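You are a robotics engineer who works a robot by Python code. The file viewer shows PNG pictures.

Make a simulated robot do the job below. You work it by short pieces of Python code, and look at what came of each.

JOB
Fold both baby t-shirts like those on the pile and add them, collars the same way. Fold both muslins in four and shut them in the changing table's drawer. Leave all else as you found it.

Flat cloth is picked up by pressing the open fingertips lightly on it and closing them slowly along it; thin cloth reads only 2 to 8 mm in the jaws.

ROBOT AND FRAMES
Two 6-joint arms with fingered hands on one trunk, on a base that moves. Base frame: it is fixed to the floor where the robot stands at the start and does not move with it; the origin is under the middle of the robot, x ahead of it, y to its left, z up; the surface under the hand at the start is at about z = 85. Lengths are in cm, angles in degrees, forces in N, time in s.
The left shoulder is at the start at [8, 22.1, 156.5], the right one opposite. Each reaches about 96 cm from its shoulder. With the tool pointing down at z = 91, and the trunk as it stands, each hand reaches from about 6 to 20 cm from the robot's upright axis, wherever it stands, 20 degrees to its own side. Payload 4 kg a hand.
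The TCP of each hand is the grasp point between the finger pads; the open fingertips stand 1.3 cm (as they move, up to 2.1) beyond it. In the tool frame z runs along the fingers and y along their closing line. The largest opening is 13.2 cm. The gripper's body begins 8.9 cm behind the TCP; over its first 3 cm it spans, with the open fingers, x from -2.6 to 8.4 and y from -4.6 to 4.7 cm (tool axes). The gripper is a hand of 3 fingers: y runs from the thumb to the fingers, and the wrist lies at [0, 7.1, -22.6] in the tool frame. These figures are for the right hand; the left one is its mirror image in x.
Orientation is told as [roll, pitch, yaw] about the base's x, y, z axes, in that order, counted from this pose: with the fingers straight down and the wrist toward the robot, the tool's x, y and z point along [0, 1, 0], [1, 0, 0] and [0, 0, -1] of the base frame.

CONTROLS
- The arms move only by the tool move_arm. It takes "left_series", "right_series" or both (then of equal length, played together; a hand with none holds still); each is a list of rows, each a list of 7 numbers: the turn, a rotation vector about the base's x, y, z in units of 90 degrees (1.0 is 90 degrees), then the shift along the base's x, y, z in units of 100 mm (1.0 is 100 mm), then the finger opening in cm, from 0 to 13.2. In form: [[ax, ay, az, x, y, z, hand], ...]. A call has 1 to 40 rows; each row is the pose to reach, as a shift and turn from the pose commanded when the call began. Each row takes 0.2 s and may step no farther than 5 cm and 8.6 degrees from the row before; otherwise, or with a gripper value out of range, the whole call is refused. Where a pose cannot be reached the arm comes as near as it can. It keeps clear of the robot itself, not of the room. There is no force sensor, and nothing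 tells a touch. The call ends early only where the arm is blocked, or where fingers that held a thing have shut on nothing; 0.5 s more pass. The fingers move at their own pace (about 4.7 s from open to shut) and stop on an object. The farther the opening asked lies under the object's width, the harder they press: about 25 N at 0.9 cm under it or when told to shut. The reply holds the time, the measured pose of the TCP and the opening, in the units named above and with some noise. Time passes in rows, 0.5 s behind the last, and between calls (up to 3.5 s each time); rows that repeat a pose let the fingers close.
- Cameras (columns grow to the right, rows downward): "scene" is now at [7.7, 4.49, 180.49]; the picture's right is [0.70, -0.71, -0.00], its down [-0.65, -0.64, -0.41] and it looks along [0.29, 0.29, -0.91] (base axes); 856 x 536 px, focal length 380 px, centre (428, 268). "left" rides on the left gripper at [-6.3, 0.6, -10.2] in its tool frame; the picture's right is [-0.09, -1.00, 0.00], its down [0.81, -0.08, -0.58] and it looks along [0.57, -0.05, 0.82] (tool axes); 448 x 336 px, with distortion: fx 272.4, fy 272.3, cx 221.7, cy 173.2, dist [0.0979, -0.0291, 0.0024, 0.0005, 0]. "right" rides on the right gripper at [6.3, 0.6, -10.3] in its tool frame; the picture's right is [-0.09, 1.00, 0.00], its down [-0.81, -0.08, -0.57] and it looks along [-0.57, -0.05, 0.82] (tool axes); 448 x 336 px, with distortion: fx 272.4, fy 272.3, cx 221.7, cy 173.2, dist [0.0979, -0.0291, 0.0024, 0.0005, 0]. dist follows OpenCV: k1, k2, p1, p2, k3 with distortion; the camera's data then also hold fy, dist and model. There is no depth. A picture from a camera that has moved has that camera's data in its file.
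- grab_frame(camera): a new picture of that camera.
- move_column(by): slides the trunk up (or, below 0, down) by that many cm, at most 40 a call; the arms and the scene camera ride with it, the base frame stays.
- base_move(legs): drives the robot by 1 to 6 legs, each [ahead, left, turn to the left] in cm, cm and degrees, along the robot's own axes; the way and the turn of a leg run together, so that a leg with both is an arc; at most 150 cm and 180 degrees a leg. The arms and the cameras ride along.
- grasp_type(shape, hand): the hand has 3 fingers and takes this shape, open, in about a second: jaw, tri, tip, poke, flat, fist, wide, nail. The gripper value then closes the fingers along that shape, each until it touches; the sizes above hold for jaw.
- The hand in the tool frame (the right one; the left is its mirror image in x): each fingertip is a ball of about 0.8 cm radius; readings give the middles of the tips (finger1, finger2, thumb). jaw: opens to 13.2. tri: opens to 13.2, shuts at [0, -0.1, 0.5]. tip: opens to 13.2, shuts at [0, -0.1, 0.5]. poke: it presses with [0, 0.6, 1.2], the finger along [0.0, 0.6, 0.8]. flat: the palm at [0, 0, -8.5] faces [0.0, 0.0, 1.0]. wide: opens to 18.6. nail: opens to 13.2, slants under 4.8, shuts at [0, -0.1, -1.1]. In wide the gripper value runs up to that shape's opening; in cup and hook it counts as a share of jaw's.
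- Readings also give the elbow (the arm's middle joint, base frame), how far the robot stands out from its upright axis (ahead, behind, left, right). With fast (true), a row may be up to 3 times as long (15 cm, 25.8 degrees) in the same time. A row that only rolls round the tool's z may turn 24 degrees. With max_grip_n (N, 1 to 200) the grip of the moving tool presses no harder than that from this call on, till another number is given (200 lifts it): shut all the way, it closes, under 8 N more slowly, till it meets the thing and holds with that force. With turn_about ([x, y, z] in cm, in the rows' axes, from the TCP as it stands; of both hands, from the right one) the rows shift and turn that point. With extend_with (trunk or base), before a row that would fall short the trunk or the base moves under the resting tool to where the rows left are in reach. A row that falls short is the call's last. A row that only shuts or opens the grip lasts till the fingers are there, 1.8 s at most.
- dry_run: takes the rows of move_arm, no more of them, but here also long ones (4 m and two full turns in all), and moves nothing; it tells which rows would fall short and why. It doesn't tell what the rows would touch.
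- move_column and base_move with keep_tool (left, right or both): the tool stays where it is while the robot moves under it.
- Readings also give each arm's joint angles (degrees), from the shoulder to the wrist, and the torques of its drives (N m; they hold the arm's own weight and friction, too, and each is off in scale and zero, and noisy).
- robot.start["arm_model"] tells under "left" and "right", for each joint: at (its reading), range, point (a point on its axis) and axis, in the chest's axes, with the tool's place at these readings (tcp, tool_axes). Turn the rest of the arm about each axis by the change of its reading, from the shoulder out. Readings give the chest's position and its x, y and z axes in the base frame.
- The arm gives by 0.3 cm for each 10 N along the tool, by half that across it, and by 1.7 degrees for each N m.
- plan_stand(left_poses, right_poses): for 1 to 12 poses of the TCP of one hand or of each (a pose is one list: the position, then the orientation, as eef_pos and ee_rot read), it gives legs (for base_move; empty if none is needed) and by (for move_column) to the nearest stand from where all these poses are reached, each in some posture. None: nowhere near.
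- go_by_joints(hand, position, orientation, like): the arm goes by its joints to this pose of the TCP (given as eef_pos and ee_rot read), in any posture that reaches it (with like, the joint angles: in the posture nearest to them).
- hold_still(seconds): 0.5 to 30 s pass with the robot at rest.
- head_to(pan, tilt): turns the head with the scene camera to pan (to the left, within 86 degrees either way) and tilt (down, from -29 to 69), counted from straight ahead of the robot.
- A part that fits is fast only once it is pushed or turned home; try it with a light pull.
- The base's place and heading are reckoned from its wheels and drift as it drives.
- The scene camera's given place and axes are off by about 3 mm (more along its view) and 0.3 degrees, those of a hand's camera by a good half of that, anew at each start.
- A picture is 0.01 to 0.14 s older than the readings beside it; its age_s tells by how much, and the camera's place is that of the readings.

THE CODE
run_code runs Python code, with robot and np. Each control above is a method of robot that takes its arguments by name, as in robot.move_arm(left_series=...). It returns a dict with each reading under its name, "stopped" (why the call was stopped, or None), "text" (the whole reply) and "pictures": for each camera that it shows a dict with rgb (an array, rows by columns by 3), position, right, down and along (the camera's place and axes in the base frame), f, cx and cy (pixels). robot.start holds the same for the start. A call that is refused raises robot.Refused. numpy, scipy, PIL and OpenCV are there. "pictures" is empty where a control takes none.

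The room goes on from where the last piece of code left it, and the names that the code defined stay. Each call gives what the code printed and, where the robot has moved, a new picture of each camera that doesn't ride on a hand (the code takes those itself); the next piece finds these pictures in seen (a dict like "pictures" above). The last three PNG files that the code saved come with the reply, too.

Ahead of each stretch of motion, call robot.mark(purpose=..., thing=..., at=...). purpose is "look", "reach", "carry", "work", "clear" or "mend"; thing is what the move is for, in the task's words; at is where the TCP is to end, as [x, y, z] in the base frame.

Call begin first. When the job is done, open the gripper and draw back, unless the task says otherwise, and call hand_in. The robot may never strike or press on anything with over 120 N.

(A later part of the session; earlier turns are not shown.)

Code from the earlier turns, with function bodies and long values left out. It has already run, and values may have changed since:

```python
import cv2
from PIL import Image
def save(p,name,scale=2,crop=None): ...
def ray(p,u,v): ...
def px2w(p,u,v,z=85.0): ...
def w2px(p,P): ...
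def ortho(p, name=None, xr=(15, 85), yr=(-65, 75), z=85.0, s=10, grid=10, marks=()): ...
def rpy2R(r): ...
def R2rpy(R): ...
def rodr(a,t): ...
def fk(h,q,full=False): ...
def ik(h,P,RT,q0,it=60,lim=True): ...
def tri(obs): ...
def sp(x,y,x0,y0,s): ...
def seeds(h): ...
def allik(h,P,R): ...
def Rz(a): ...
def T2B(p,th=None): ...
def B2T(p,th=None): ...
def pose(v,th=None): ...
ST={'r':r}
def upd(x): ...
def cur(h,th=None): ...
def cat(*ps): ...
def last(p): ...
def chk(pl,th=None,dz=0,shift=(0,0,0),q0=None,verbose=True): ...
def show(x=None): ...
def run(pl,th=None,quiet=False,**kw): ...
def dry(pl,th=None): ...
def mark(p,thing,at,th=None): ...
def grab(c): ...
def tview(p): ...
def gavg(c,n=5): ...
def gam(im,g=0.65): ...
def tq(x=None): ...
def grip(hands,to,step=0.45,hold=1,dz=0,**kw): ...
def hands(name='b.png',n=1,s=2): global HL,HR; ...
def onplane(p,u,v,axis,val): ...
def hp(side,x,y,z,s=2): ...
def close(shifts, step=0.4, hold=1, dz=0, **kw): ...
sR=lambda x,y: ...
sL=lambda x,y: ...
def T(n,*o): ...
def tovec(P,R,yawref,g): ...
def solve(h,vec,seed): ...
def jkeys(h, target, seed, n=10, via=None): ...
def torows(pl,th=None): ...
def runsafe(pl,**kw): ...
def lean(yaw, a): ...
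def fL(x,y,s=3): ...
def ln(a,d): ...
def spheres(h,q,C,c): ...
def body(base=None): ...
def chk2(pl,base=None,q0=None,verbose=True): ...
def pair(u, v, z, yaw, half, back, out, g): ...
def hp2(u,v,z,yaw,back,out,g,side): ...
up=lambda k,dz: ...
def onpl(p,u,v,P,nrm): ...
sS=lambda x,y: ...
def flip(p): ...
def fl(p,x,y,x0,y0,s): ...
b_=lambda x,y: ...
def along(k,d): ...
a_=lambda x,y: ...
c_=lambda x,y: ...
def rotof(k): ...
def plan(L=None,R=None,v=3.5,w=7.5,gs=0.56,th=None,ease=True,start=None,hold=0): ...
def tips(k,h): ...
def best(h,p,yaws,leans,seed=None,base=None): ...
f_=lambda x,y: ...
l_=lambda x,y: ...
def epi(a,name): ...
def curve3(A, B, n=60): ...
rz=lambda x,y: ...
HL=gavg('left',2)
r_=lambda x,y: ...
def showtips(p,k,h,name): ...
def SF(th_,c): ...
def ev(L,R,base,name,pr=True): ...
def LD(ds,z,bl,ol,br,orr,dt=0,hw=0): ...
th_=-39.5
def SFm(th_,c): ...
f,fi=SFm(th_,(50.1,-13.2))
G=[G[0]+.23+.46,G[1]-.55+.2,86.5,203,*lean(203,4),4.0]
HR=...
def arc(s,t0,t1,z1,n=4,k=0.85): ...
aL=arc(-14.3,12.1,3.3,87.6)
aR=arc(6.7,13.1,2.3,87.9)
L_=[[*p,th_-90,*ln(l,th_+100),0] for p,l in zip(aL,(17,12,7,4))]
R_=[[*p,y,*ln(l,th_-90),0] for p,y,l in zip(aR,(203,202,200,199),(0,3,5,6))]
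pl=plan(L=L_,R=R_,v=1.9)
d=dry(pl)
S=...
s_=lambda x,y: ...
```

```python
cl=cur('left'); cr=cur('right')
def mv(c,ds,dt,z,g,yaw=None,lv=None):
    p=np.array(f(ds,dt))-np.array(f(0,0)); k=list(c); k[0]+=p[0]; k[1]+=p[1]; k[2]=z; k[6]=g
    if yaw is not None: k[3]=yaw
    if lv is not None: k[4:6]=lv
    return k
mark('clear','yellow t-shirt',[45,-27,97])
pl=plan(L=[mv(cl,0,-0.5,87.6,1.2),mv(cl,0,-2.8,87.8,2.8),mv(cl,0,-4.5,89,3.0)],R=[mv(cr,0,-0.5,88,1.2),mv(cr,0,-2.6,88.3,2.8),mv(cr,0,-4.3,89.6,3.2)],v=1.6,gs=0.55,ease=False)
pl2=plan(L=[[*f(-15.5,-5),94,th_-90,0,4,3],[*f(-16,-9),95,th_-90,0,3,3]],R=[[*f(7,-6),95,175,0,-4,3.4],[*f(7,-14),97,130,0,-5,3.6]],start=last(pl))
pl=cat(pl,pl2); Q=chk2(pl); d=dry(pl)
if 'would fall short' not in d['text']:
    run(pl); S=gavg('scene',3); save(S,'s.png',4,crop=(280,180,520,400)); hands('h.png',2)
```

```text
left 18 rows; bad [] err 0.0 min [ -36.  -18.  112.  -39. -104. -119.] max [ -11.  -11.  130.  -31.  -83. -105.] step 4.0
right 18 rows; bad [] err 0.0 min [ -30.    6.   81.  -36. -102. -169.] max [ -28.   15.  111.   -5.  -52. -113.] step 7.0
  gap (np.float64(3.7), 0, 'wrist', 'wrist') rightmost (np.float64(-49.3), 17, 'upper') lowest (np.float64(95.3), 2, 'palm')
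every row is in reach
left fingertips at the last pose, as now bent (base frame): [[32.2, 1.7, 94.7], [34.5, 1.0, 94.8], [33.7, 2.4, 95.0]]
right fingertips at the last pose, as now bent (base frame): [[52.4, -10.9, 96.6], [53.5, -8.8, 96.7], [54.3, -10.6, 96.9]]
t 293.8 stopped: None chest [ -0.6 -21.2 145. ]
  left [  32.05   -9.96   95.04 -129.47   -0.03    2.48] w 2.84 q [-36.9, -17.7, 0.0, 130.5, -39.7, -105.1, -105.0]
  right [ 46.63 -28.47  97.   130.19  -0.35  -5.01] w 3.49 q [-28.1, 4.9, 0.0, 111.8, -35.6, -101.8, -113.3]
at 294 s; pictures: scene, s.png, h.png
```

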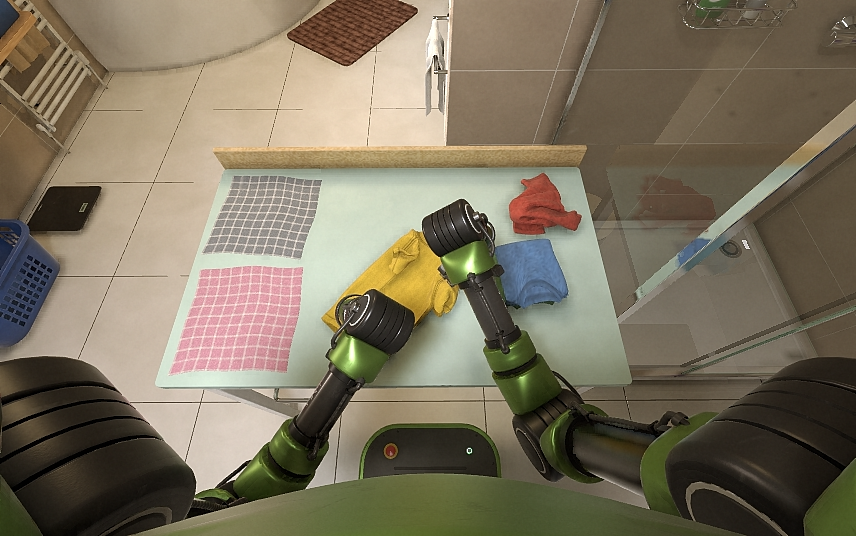

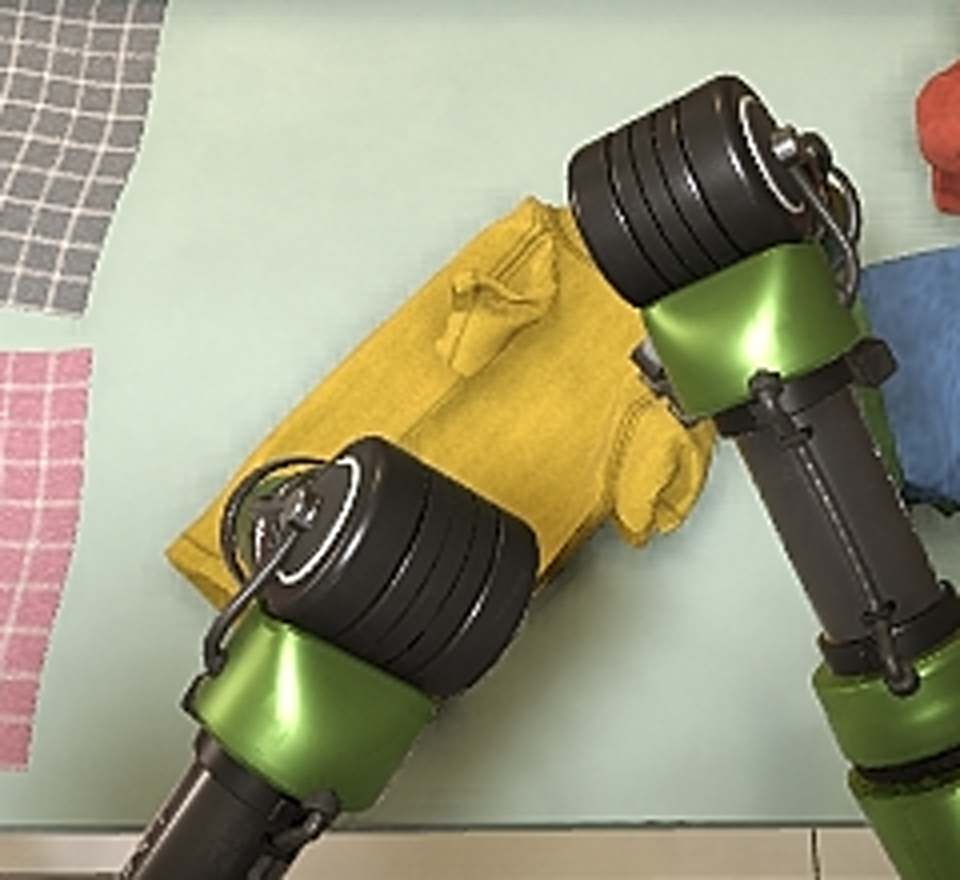

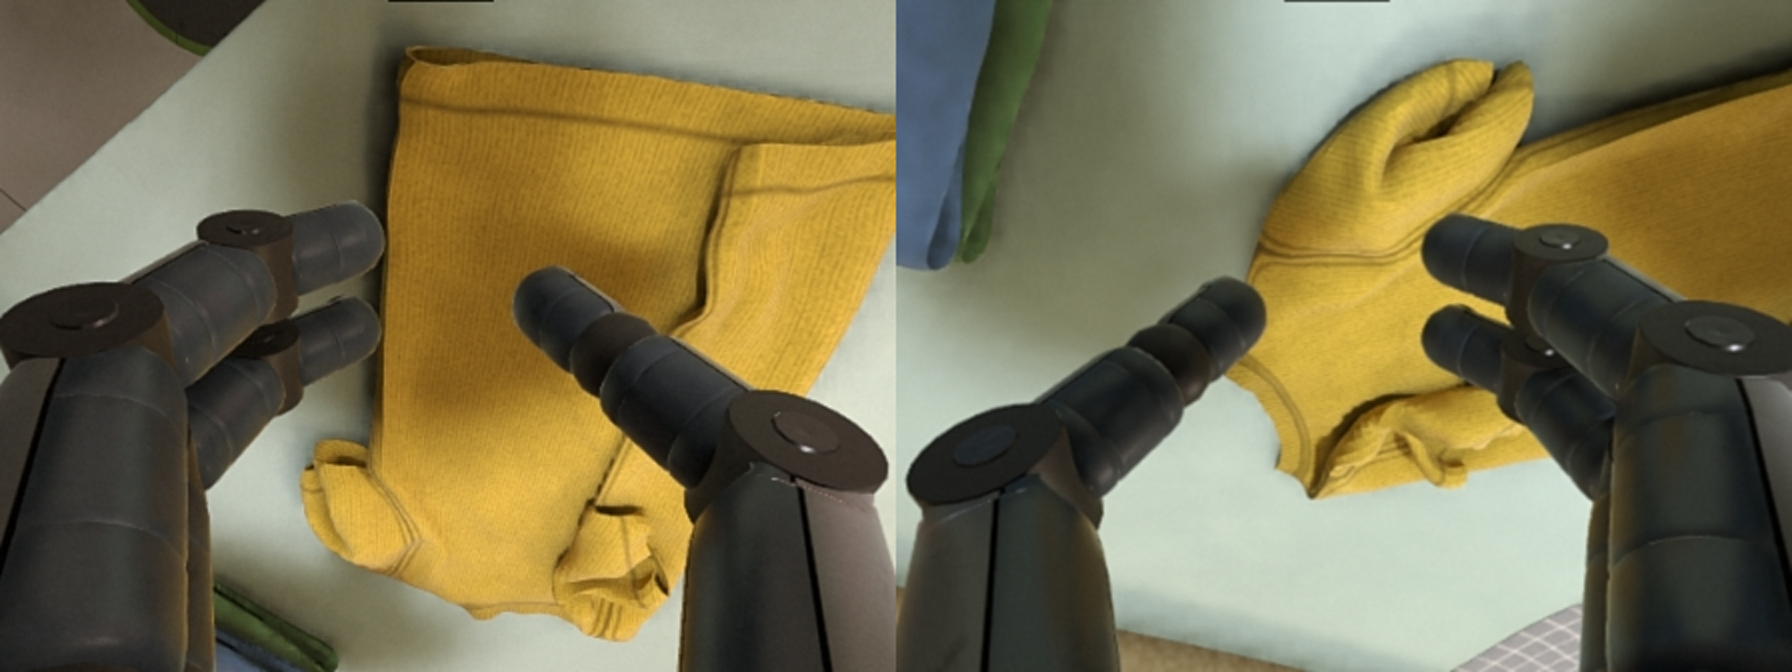

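```python
hands('h.png',8); S=gavg('scene',10)
a=cv2.resize(flip(HL)[0:100,100:190],None,fx=8,fy=8,interpolation=cv2.INTER_CUBIC); b=cv2.resize(flip(HL)[35:135,225:315],None,fx=8,fy=8,interpolation=cv2.INTER_CUBIC)
Image.fromarray(np.hstack([a,b])).save('l.png')
save(gam(flip(HR)[70:320,110:300],.85),'r.png',4)
save(S,'s.png',11,crop=(375,220,470,325))
```

```text
at 294 s; pictures: l.png, r.png, s.png
```

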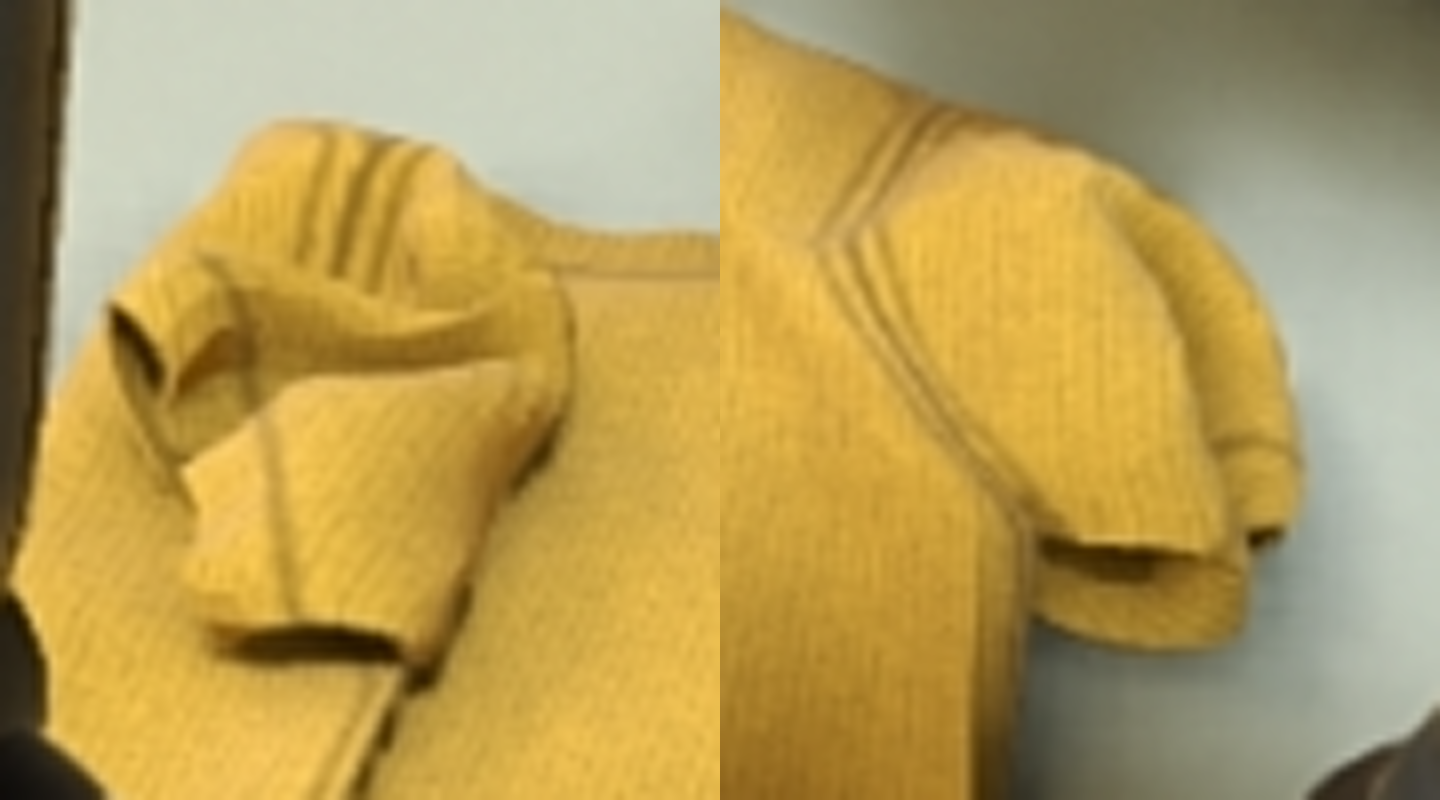

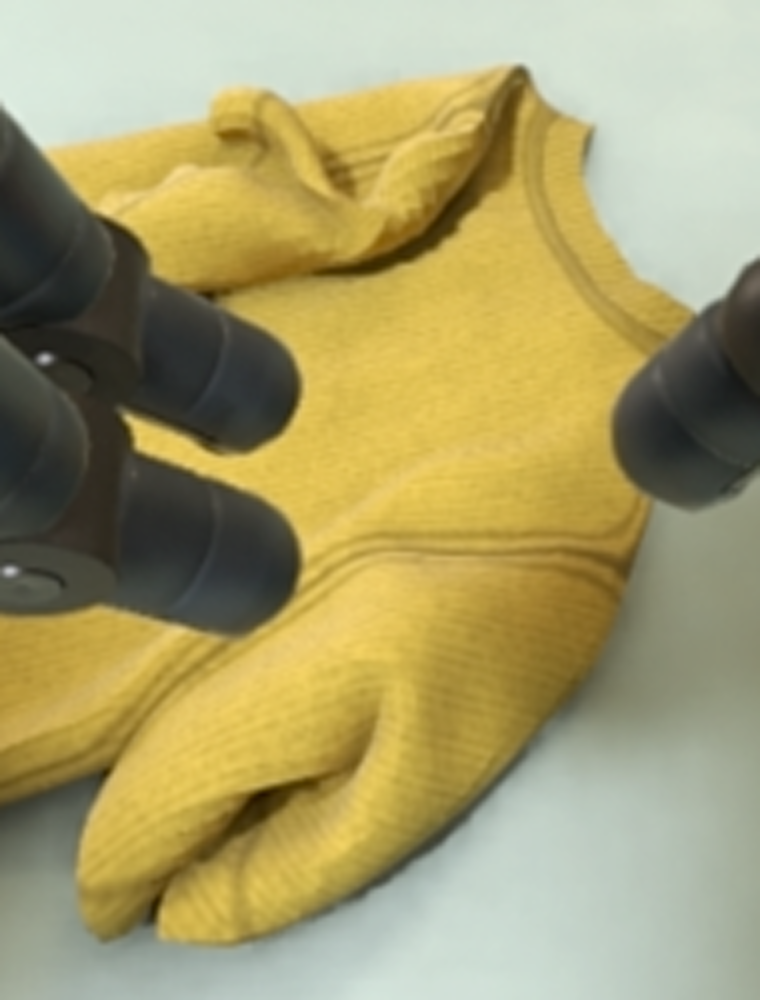

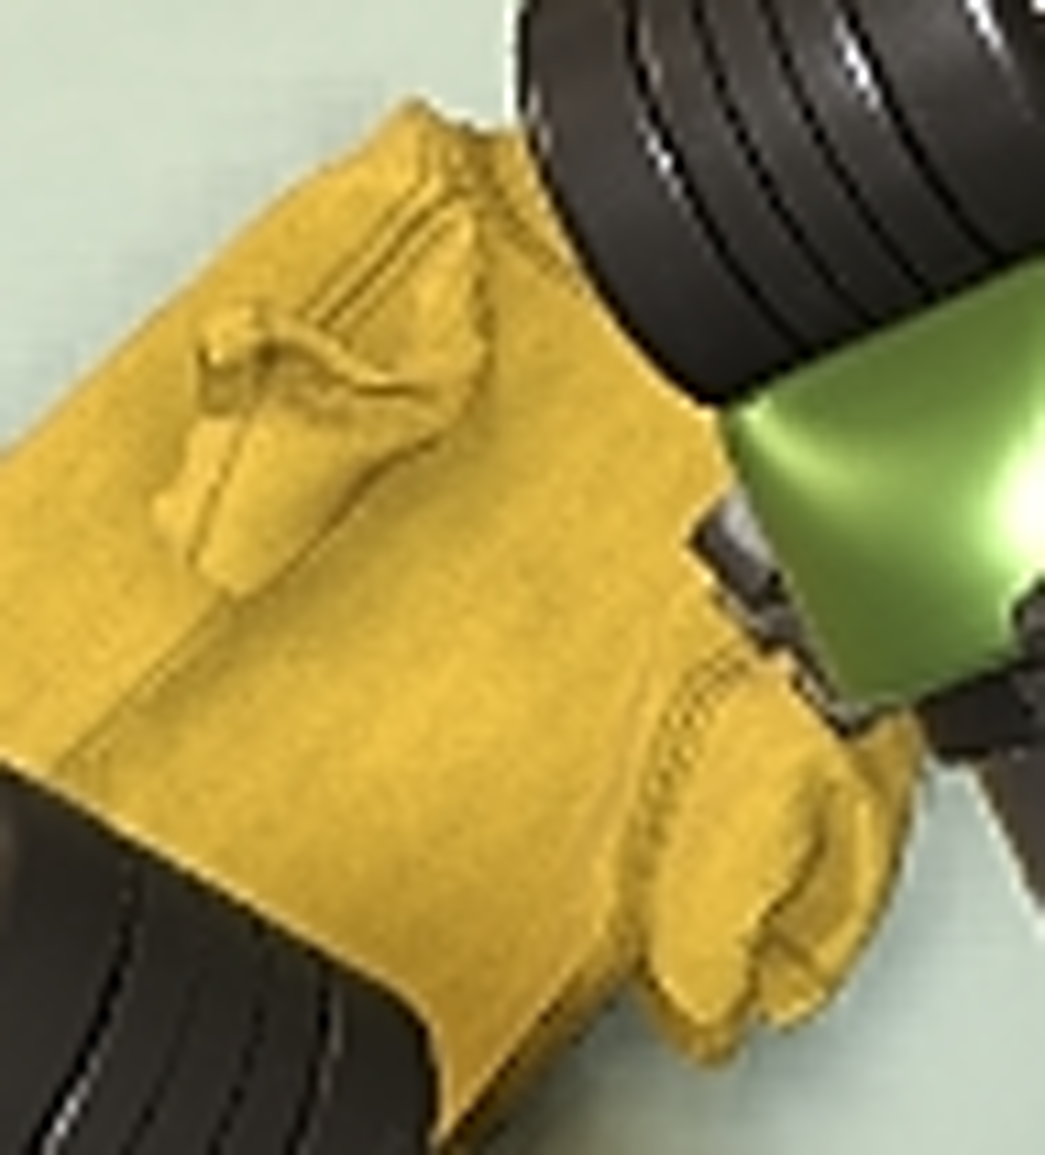

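```python
r_=lambda x,y:fl(HR,x,y,110,70,4); la=lambda x,y:fl(HL,x,y,100,0,8); lb=lambda x,y:fl(HL,x-720,y,225,35,8); s_=lambda x,y:(S,*sp(x,y,375,220,11))
def TT(n,*o):
    X,e=tri(list(o)); print(n,X.round(1),'st',fi(X),np.abs(e).max().round(1)); return X
TT('A tip',r_(215,100),la(110,305),s_(200,350))
TT('A tip2',r_(222,135),la(172,395),s_(215,405))
TT('A stitch top',r_(258,92),la(205,258),s_(250,310))
TT('A cuff low',r_(185,168),la(185,470),s_(190,425))
TT('A foldtop',r_(360,235),la(560,300),s_(470,390))
TT('shoulder corner',r_(522,68),s_(415,103))
TT('B cuff top',r_(162,935),lb(1270,540),s_(775,1025))
TT('B loop',r_(100,935),lb(1225,555),s_(745,1020))
TT('B shoulder',r_(630,570),lb(930,108))
for p in [(410,48),(385,220),(372,440),(742,145),(895,112)]: print(p,fi(hp('l',*p,86)),fi(hp('l',*p,85.3)))
for p in [(590,125),(690,312)]: print('collar',fi(px2w(*r_(*p),85.6)))
for p in [(168,552),(340,360),(420,280)]: print('A fold',fi(px2w(S,*sp(*p,280,180,4),85.8)))
```

```text
A tip [ 56.6 -12.7  88.5] st [4.7 4.5] 1.9
A tip2 [ 56.  -13.   87.5] st [4.4 3.9] 2.3
A stitch top [ 57.2 -14.   88.8] st [6.  3.9] 1.9
A cuff low [ 55.2 -12.5  87.1] st [3.5 3.8] 1.0
A foldtop [ 55.6 -18.7  87.6] st [ 7.7 -0.7] 2.9
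shoulder corner [ 64.5 -17.5  86.3] st [13.8  5.8] 0.8
B cuff top [ 41.1 -25.3  85.8] st [  0.7 -15. ] 2.4
B loop [ 40.9 -24.5  86.2] st [  0.  -14.6] 5.6
B shoulder [ 52.1 -28.2  85. ] st [ 11.1 -10.3] 1.3
(410, 48) [-19.6 -10.8] [-19.5 -10.8]
(385, 220) [-14.  -11.3] [-13.7 -11.4]
(372, 440) [ -2.2 -11.7] [ -1.4 -11.8]
(742, 145) [-17.8   0.4] [-17.7   0.7]
(895, 112) [-19.1   4.5] [-19.   5.]
collar [15.   3.3]
collar [15.  -4.4]
A fold [-18.    6.5]
A fold [-2.5  7.5]
A fold [4.9 7.5]
at 294 s; pictures: none, as the robot has not moved
```

```python
G=[56.9,-13.9,88.3,172,0,0,2.8]
pl=plan(R=[[53,-19,96,155,0,-2,3],up(G,4.5)]); chk2(pl); d=dry(pl)
if 'would fall short' not in d['text']:
    mark('reach','yellow t-shirt left sleeve',G)
    run(pl); HR=gavg('right',3); showtips(HR,G,'right','r.png')
```

```text
right 8 rows; bad [] err 0.0 min [ -36.    7.   78.  -35. -100. -135.] max [ -29.   24.  109.  -28.  -72. -115.] step 6.0
  gap (np.float64(2.0), 5, 'wrist', 'fore') rightmost (np.float64(-49.4), 0, 'upper') lowest (np.float64(100.5), 7, 'palm')
every row is in reach
right fingertips at the last pose, as now bent (base frame): [[55.9, 5.2, 92.3], [55.4, 7.6, 92.3], [60.8, 7.6, 92.4]]
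t 296.0 stopped: None chest [ -0.6 -21.1 145. ]
  left [  32.04   -9.93   95.04 -129.47   -0.04    2.62] w 2.84 q [-37.0, -17.8, 0.0, 130.5, -39.7, -105.2, -104.9]
  right [ 56.91 -13.86  92.78 171.7    0.    -0.  ] w 2.74 q [-35.9, 23.1, 0.0, 79.0, -27.8, -72.8, -134.8]
at 296 s; pictures: scene, r.png
```

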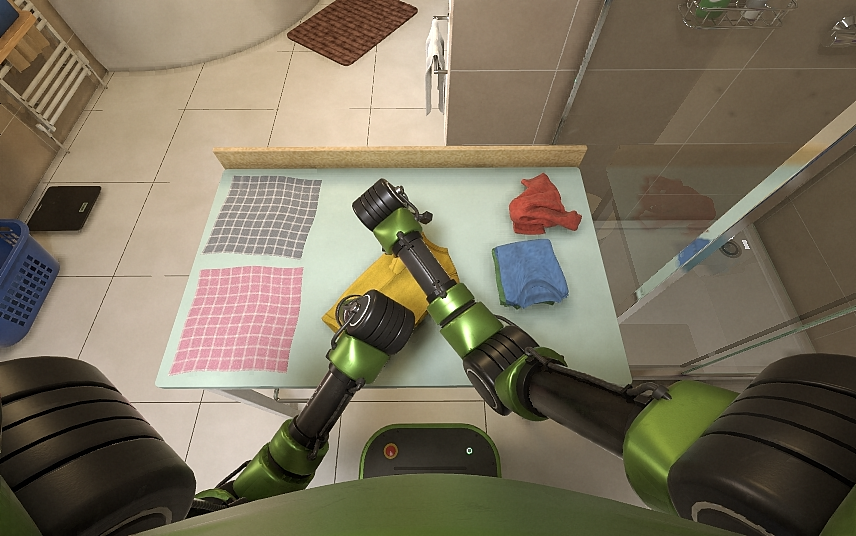

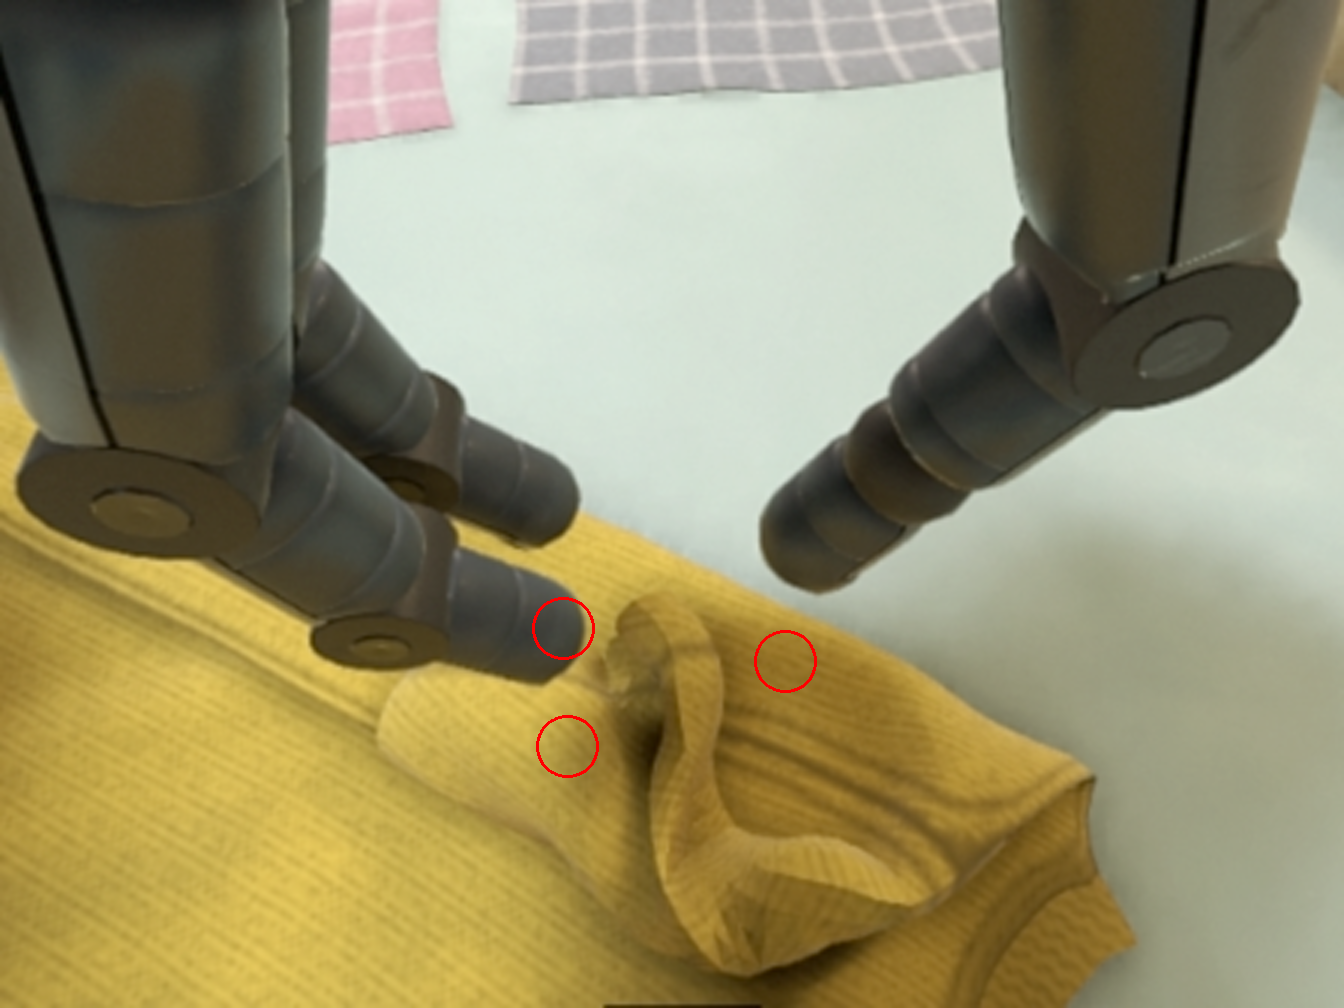

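```python
G=[56.8,-14.2,88.0,172,0,0,2.8]
run(plan(R=[G],v=2.4),quiet=True)
close(dict(right=(0,0)),step=0.5,max_grip_n=12)
HR=gavg('right',1); a=flip(HR).copy()
if ST['r']['right_grip_width']>0.4:
    R_=[[*f(6.2,1.5),91.5,180,0,0,0],[*f(6.3,-2.3),90.5,188,0,-3,0],[*f(6.3,-4.2),88,192,0,-5,0]]
    pl=plan(R=R_,v=2); chk2(pl); mark('work','yellow t-shirt: smooth the left sleeve',R_[-1]); run(pl)
HR=gavg('right',1); HL=gavg('left',2); save(np.hstack([a,flip(HR)]),'r.png',2); save(flip(HL),'l.png',3)
```

```text
t 299.9 stopped: None chest [ -0.6 -21.1 145. ]
  left [  32.05   -9.93   95.04 -129.47   -0.04    2.62] w 2.84 q [-37.0, -17.8, 0.0, 130.5, -39.7, -105.2, -104.9]
  right [ 56.76 -14.24  87.97 172.2    0.11   0.09] w 0.61 q [-35.6, 22.3, 0.0, 72.2, -28.7, -66.0, -131.9]
right 8 rows; bad [] err 0.0 min [ -35.    8.   73.  -28.  -68. -162.] max [ -27.   22.   92.   -7.  -59. -134.] step 6.0
  gap (np.float64(3.2), 1, 'wrist', 'fore') rightmost (np.float64(-49.3), 7, 'upper') lowest (np.float64(95.7), 7, 'palm')
t 302.1 stopped: None chest [ -0.6 -21.2 145. ]
  left [  32.04   -9.96   95.05 -129.47   -0.04    2.62] w 2.84 q [-36.9, -17.7, 0.0, 130.5, -39.6, -105.1, -104.9]
  right [ 52.3  -20.46  88.06 191.54  -0.02  -4.9 ] w 0.43 q [-27.5, 7.3, 0.0, 92.7, -7.7, -59.3, -161.3]
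at 302 s; pictures: scene, r.png, l.png
```

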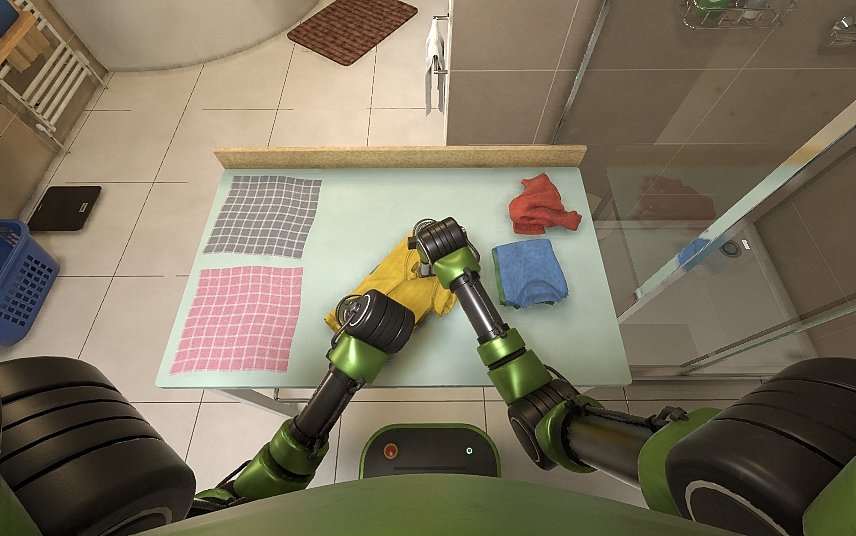

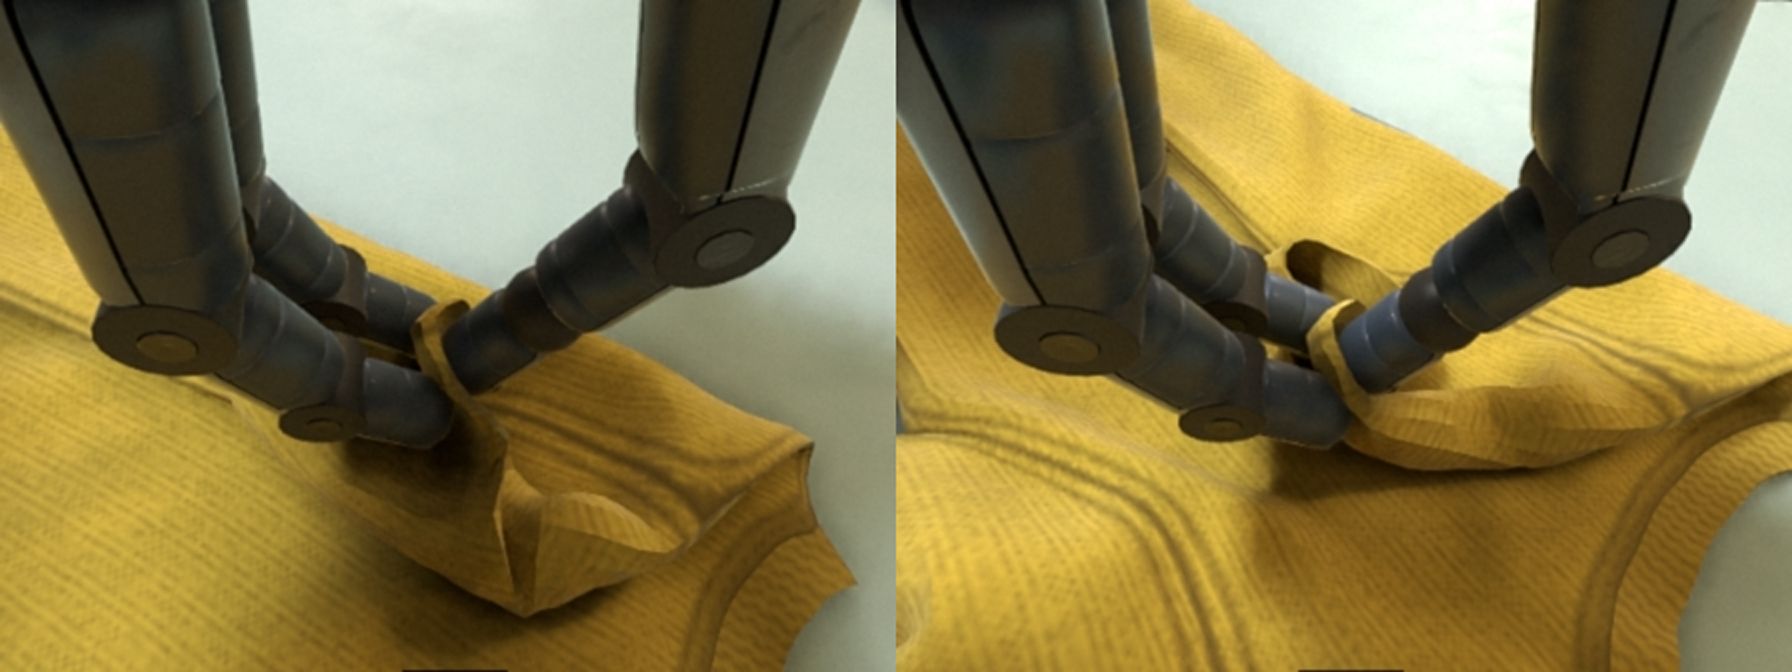

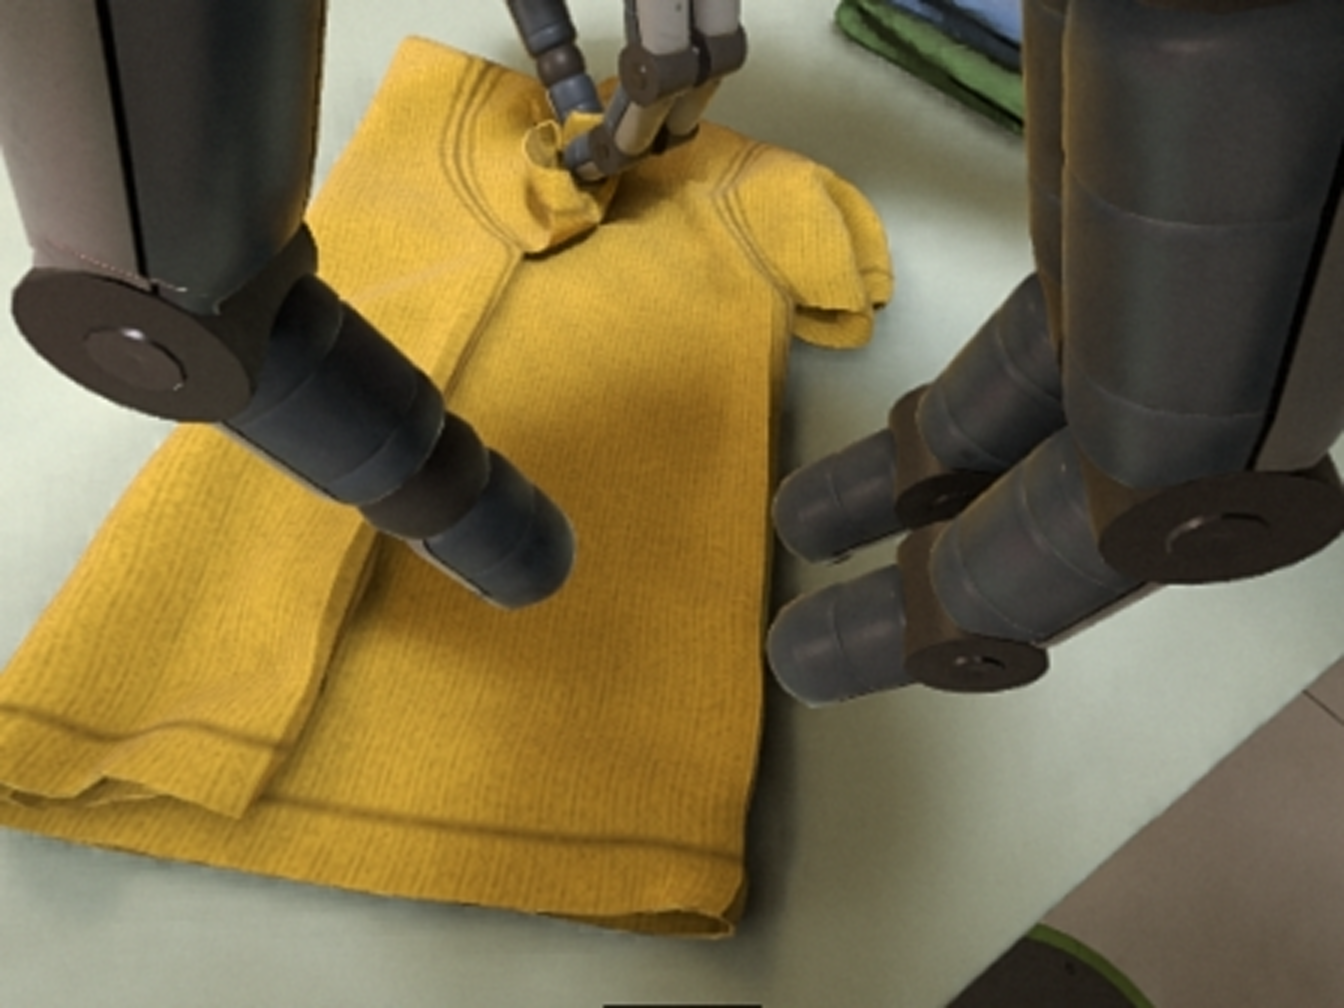

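```python
cr=cur('right')
mark('clear','yellow t-shirt left sleeve',[44,-26,95])
pl=plan(R=[mv(cr,0,0,87.8,1.2),mv(cr,-0.3,-1.2,87.9,2.6),mv(cr,-0.8,-2.5,90.5,2.8)],v=1.6,gs=0.55,ease=False)
pl=cat(pl,plan(R=[[*f(4,-11),94.5,150,0,-5,3.2],[*f(3.5,-15),95,112,0,-10,3.4]],start=last(pl))); chk2(pl); d=dry(pl)
if 'would fall short' not in d['text']:
    run(pl); S=gavg('scene',4); save(S,'s.png',4,crop=(280,180,520,400)); hands('h.png',3); save(flip(HL),'l.png',3); save(gam(flip(HR),.85),'r.png',3)
```

```text
right 20 rows; bad [] err 0.0 min [ -33.    3.   91.  -35. -111. -162.] max [-27.   8. 111.  -7. -59. -95.] step 8.0
  gap (np.float64(2.6), 14, 'wrist', 'fore') rightmost (np.float64(-49.4), 0, 'upper') lowest (np.float64(95.5), 3, 'palm')
every row is in reach
right fingertips at the last pose, as now bent (base frame): [[48.6, -10.3, 94.6], [50.4, -8.7, 94.8], [50.5, -10.5, 94.7]]
t 306.7 stopped: None chest [ -0.6 -21.2 145. ]
  left [  32.03   -9.98   95.05 -129.47   -0.03    2.48] w 2.84 q [-36.9, -17.7, 0.0, 130.5, -39.6, -105.1, -104.9]
  right [ 43.25 -26.96  94.97 112.37  -0.12 -10.12] w 3.31 q [-29.9, 2.7, 0.0, 111.6, -33.5, -111.1, -94.7]
at 307 s; pictures: scene, h.png, l.png, r.png
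```

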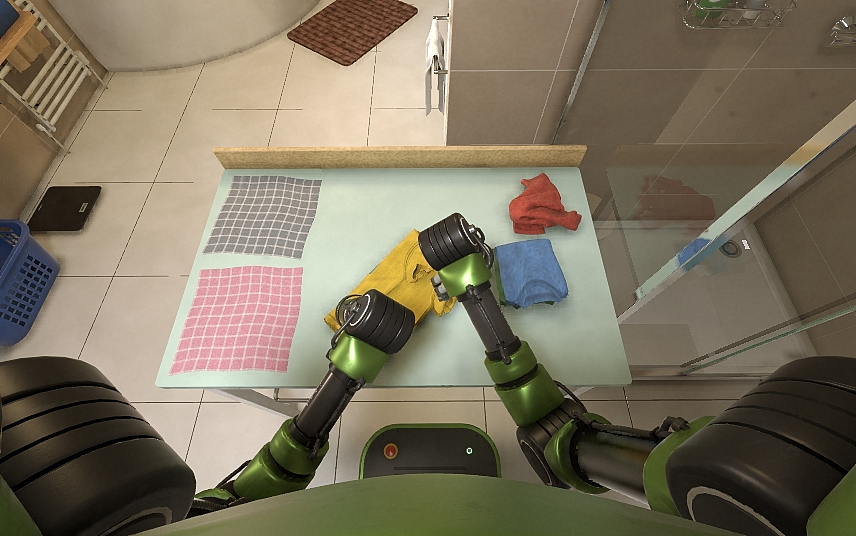

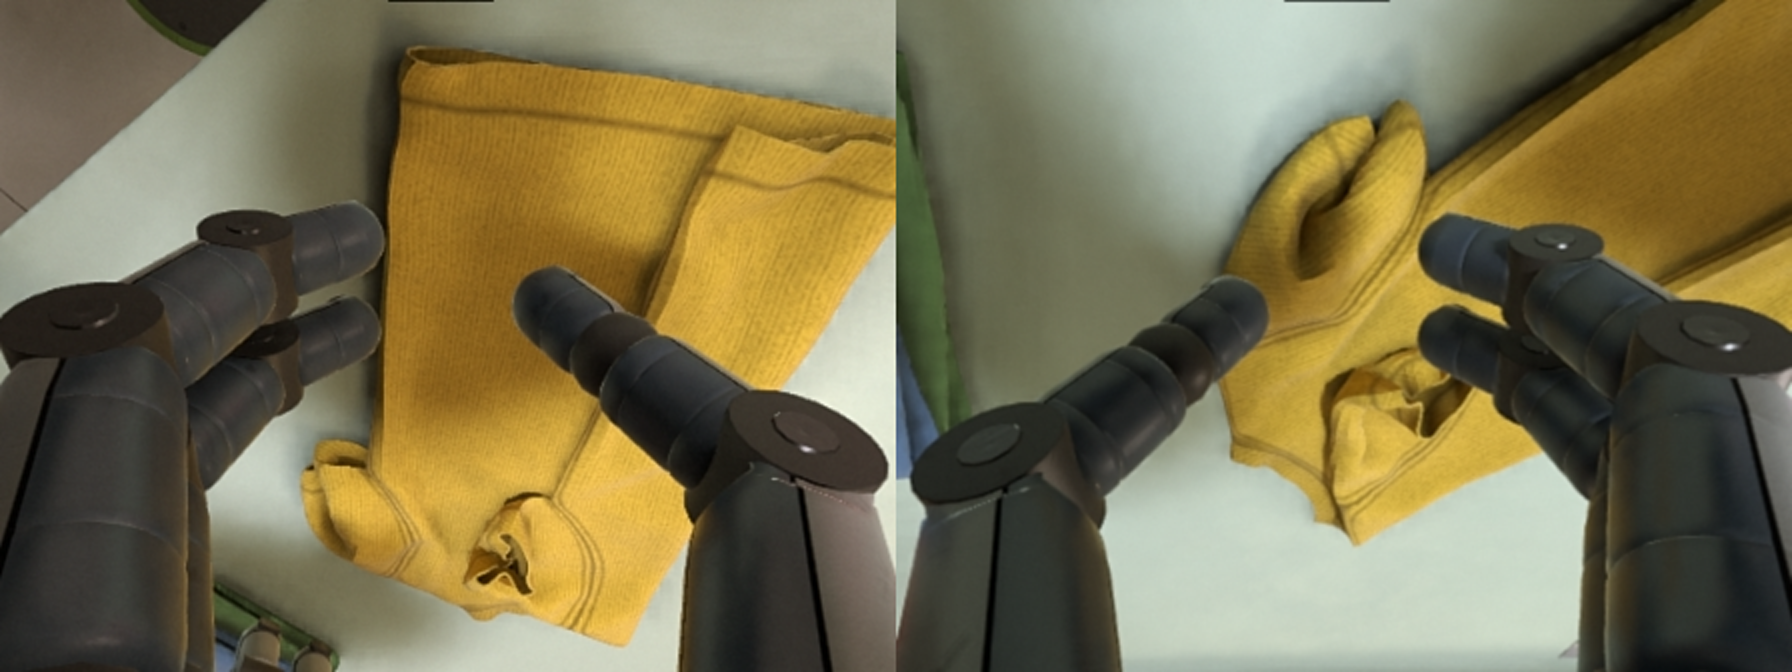

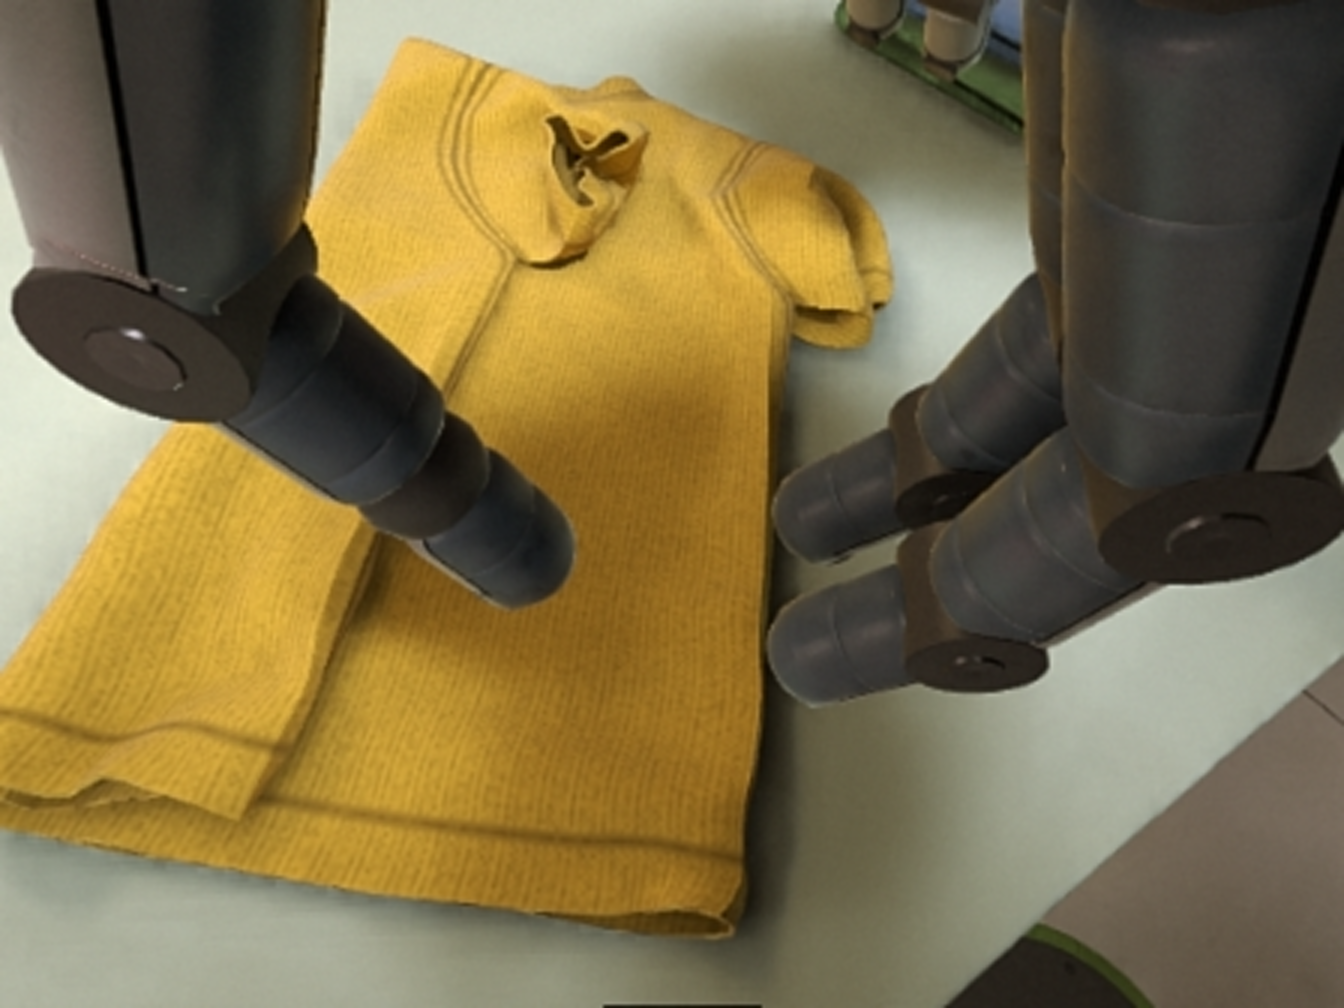

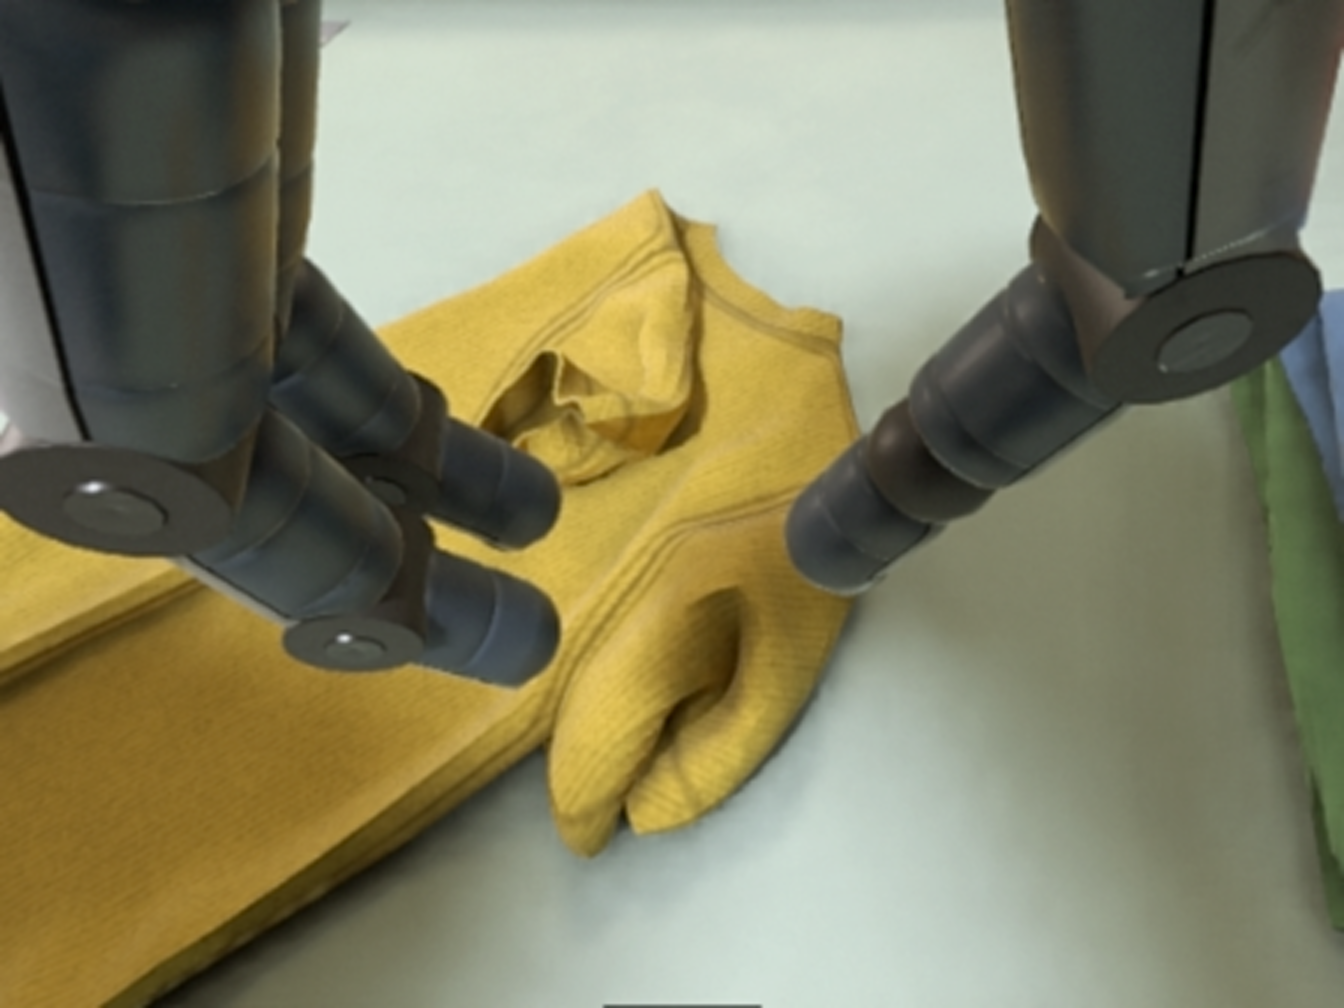

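```python
l_=lambda x,y:fl(HL,x,y,0,0,3); r_=lambda x,y:fl(HR,x,y,0,0,3); s_=lambda x,y:(S,*sp(x,y,280,180,4))
for p in [(0,672),(90,550),(180,425),(305,220),(405,42),(240,818),(330,665),(450,390),(520,262)]: print('A',p,fi(px2w(*l_(*p),86)))
for p in [(735,935),(745,830),(762,680),(775,450),(790,310)]: print('B',p,fi(px2w(*l_(*p),85.8)))
TT('shA',l_(408,40),r_(653,190)); TT('cuffA',l_(550,118),r_(552,352)); TT('collarB',l_(635,82),r_(842,318)); TT('cuffB',l_(890,300),r_(632,832)); TT('loopB',l_(868,340),r_(590,855)); 
for p in [(850,610),(810,700),(750,780),(690,820),(740,600),(690,700)]: print('slvB',p,fi(px2w(*r_(*p),85.8)),px2w(*r_(*p),85.8).round(1))
save(S,'s.png',8,crop=(315,215,470,345))
```

```text
A (0, 672) [-15.7   6.5]
A (90, 550) [-12.3   6.2]
A (180, 425) [-7.9  5.9]
A (305, 220) [1.9 5.8]
A (405, 42) [15.   5.8]
A (240, 818) [-18.4  -0.1]
A (330, 665) [-14.8  -0.8]
A (450, 390) [-5.5 -1.2]
A (520, 262) [ 0.9 -2.1]
B (735, 935) [-19.6 -10.9]
B (745, 830) [-17.6 -11. ]
B (762, 680) [-14.  -11.3]
B (775, 450) [ -6.5 -11.5]
B (790, 310) [ -0.1 -11.9]
shA [ 64.3 -18.   86.6] st [14.   5.3] 0.2
cuffA [ 53.  -18.9  88.6] st [ 5.8 -2.6] 0.3
collarB [ 59.1 -26.5  85.1] st [15.4 -4.5] 0.8
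cuffB [ 40.8 -25.2  86.2] st [  0.5 -15.2] 2.9
loopB [ 40.4 -24.1  85.2] st [ -0.6 -14.6] 2.2
slvB (850, 610) [  8.  -13.6] [ 47.6 -28.8  85.8]
slvB (810, 700) [  5.6 -14.9] [ 45.  -28.2  85.8]
slvB (750, 780) [  3.4 -15.5] [ 42.8 -27.3  85.8]
slvB (690, 820) [  1.8 -15.4] [ 41.7 -26.2  85.8]
slvB (740, 600) [  5.9 -11.6] [ 47.3 -25.9  85.8]
slvB (690, 700) [  3.3 -13.1] [ 44.3 -25.4  85.8]
at 307 s; pictures: s.png
```

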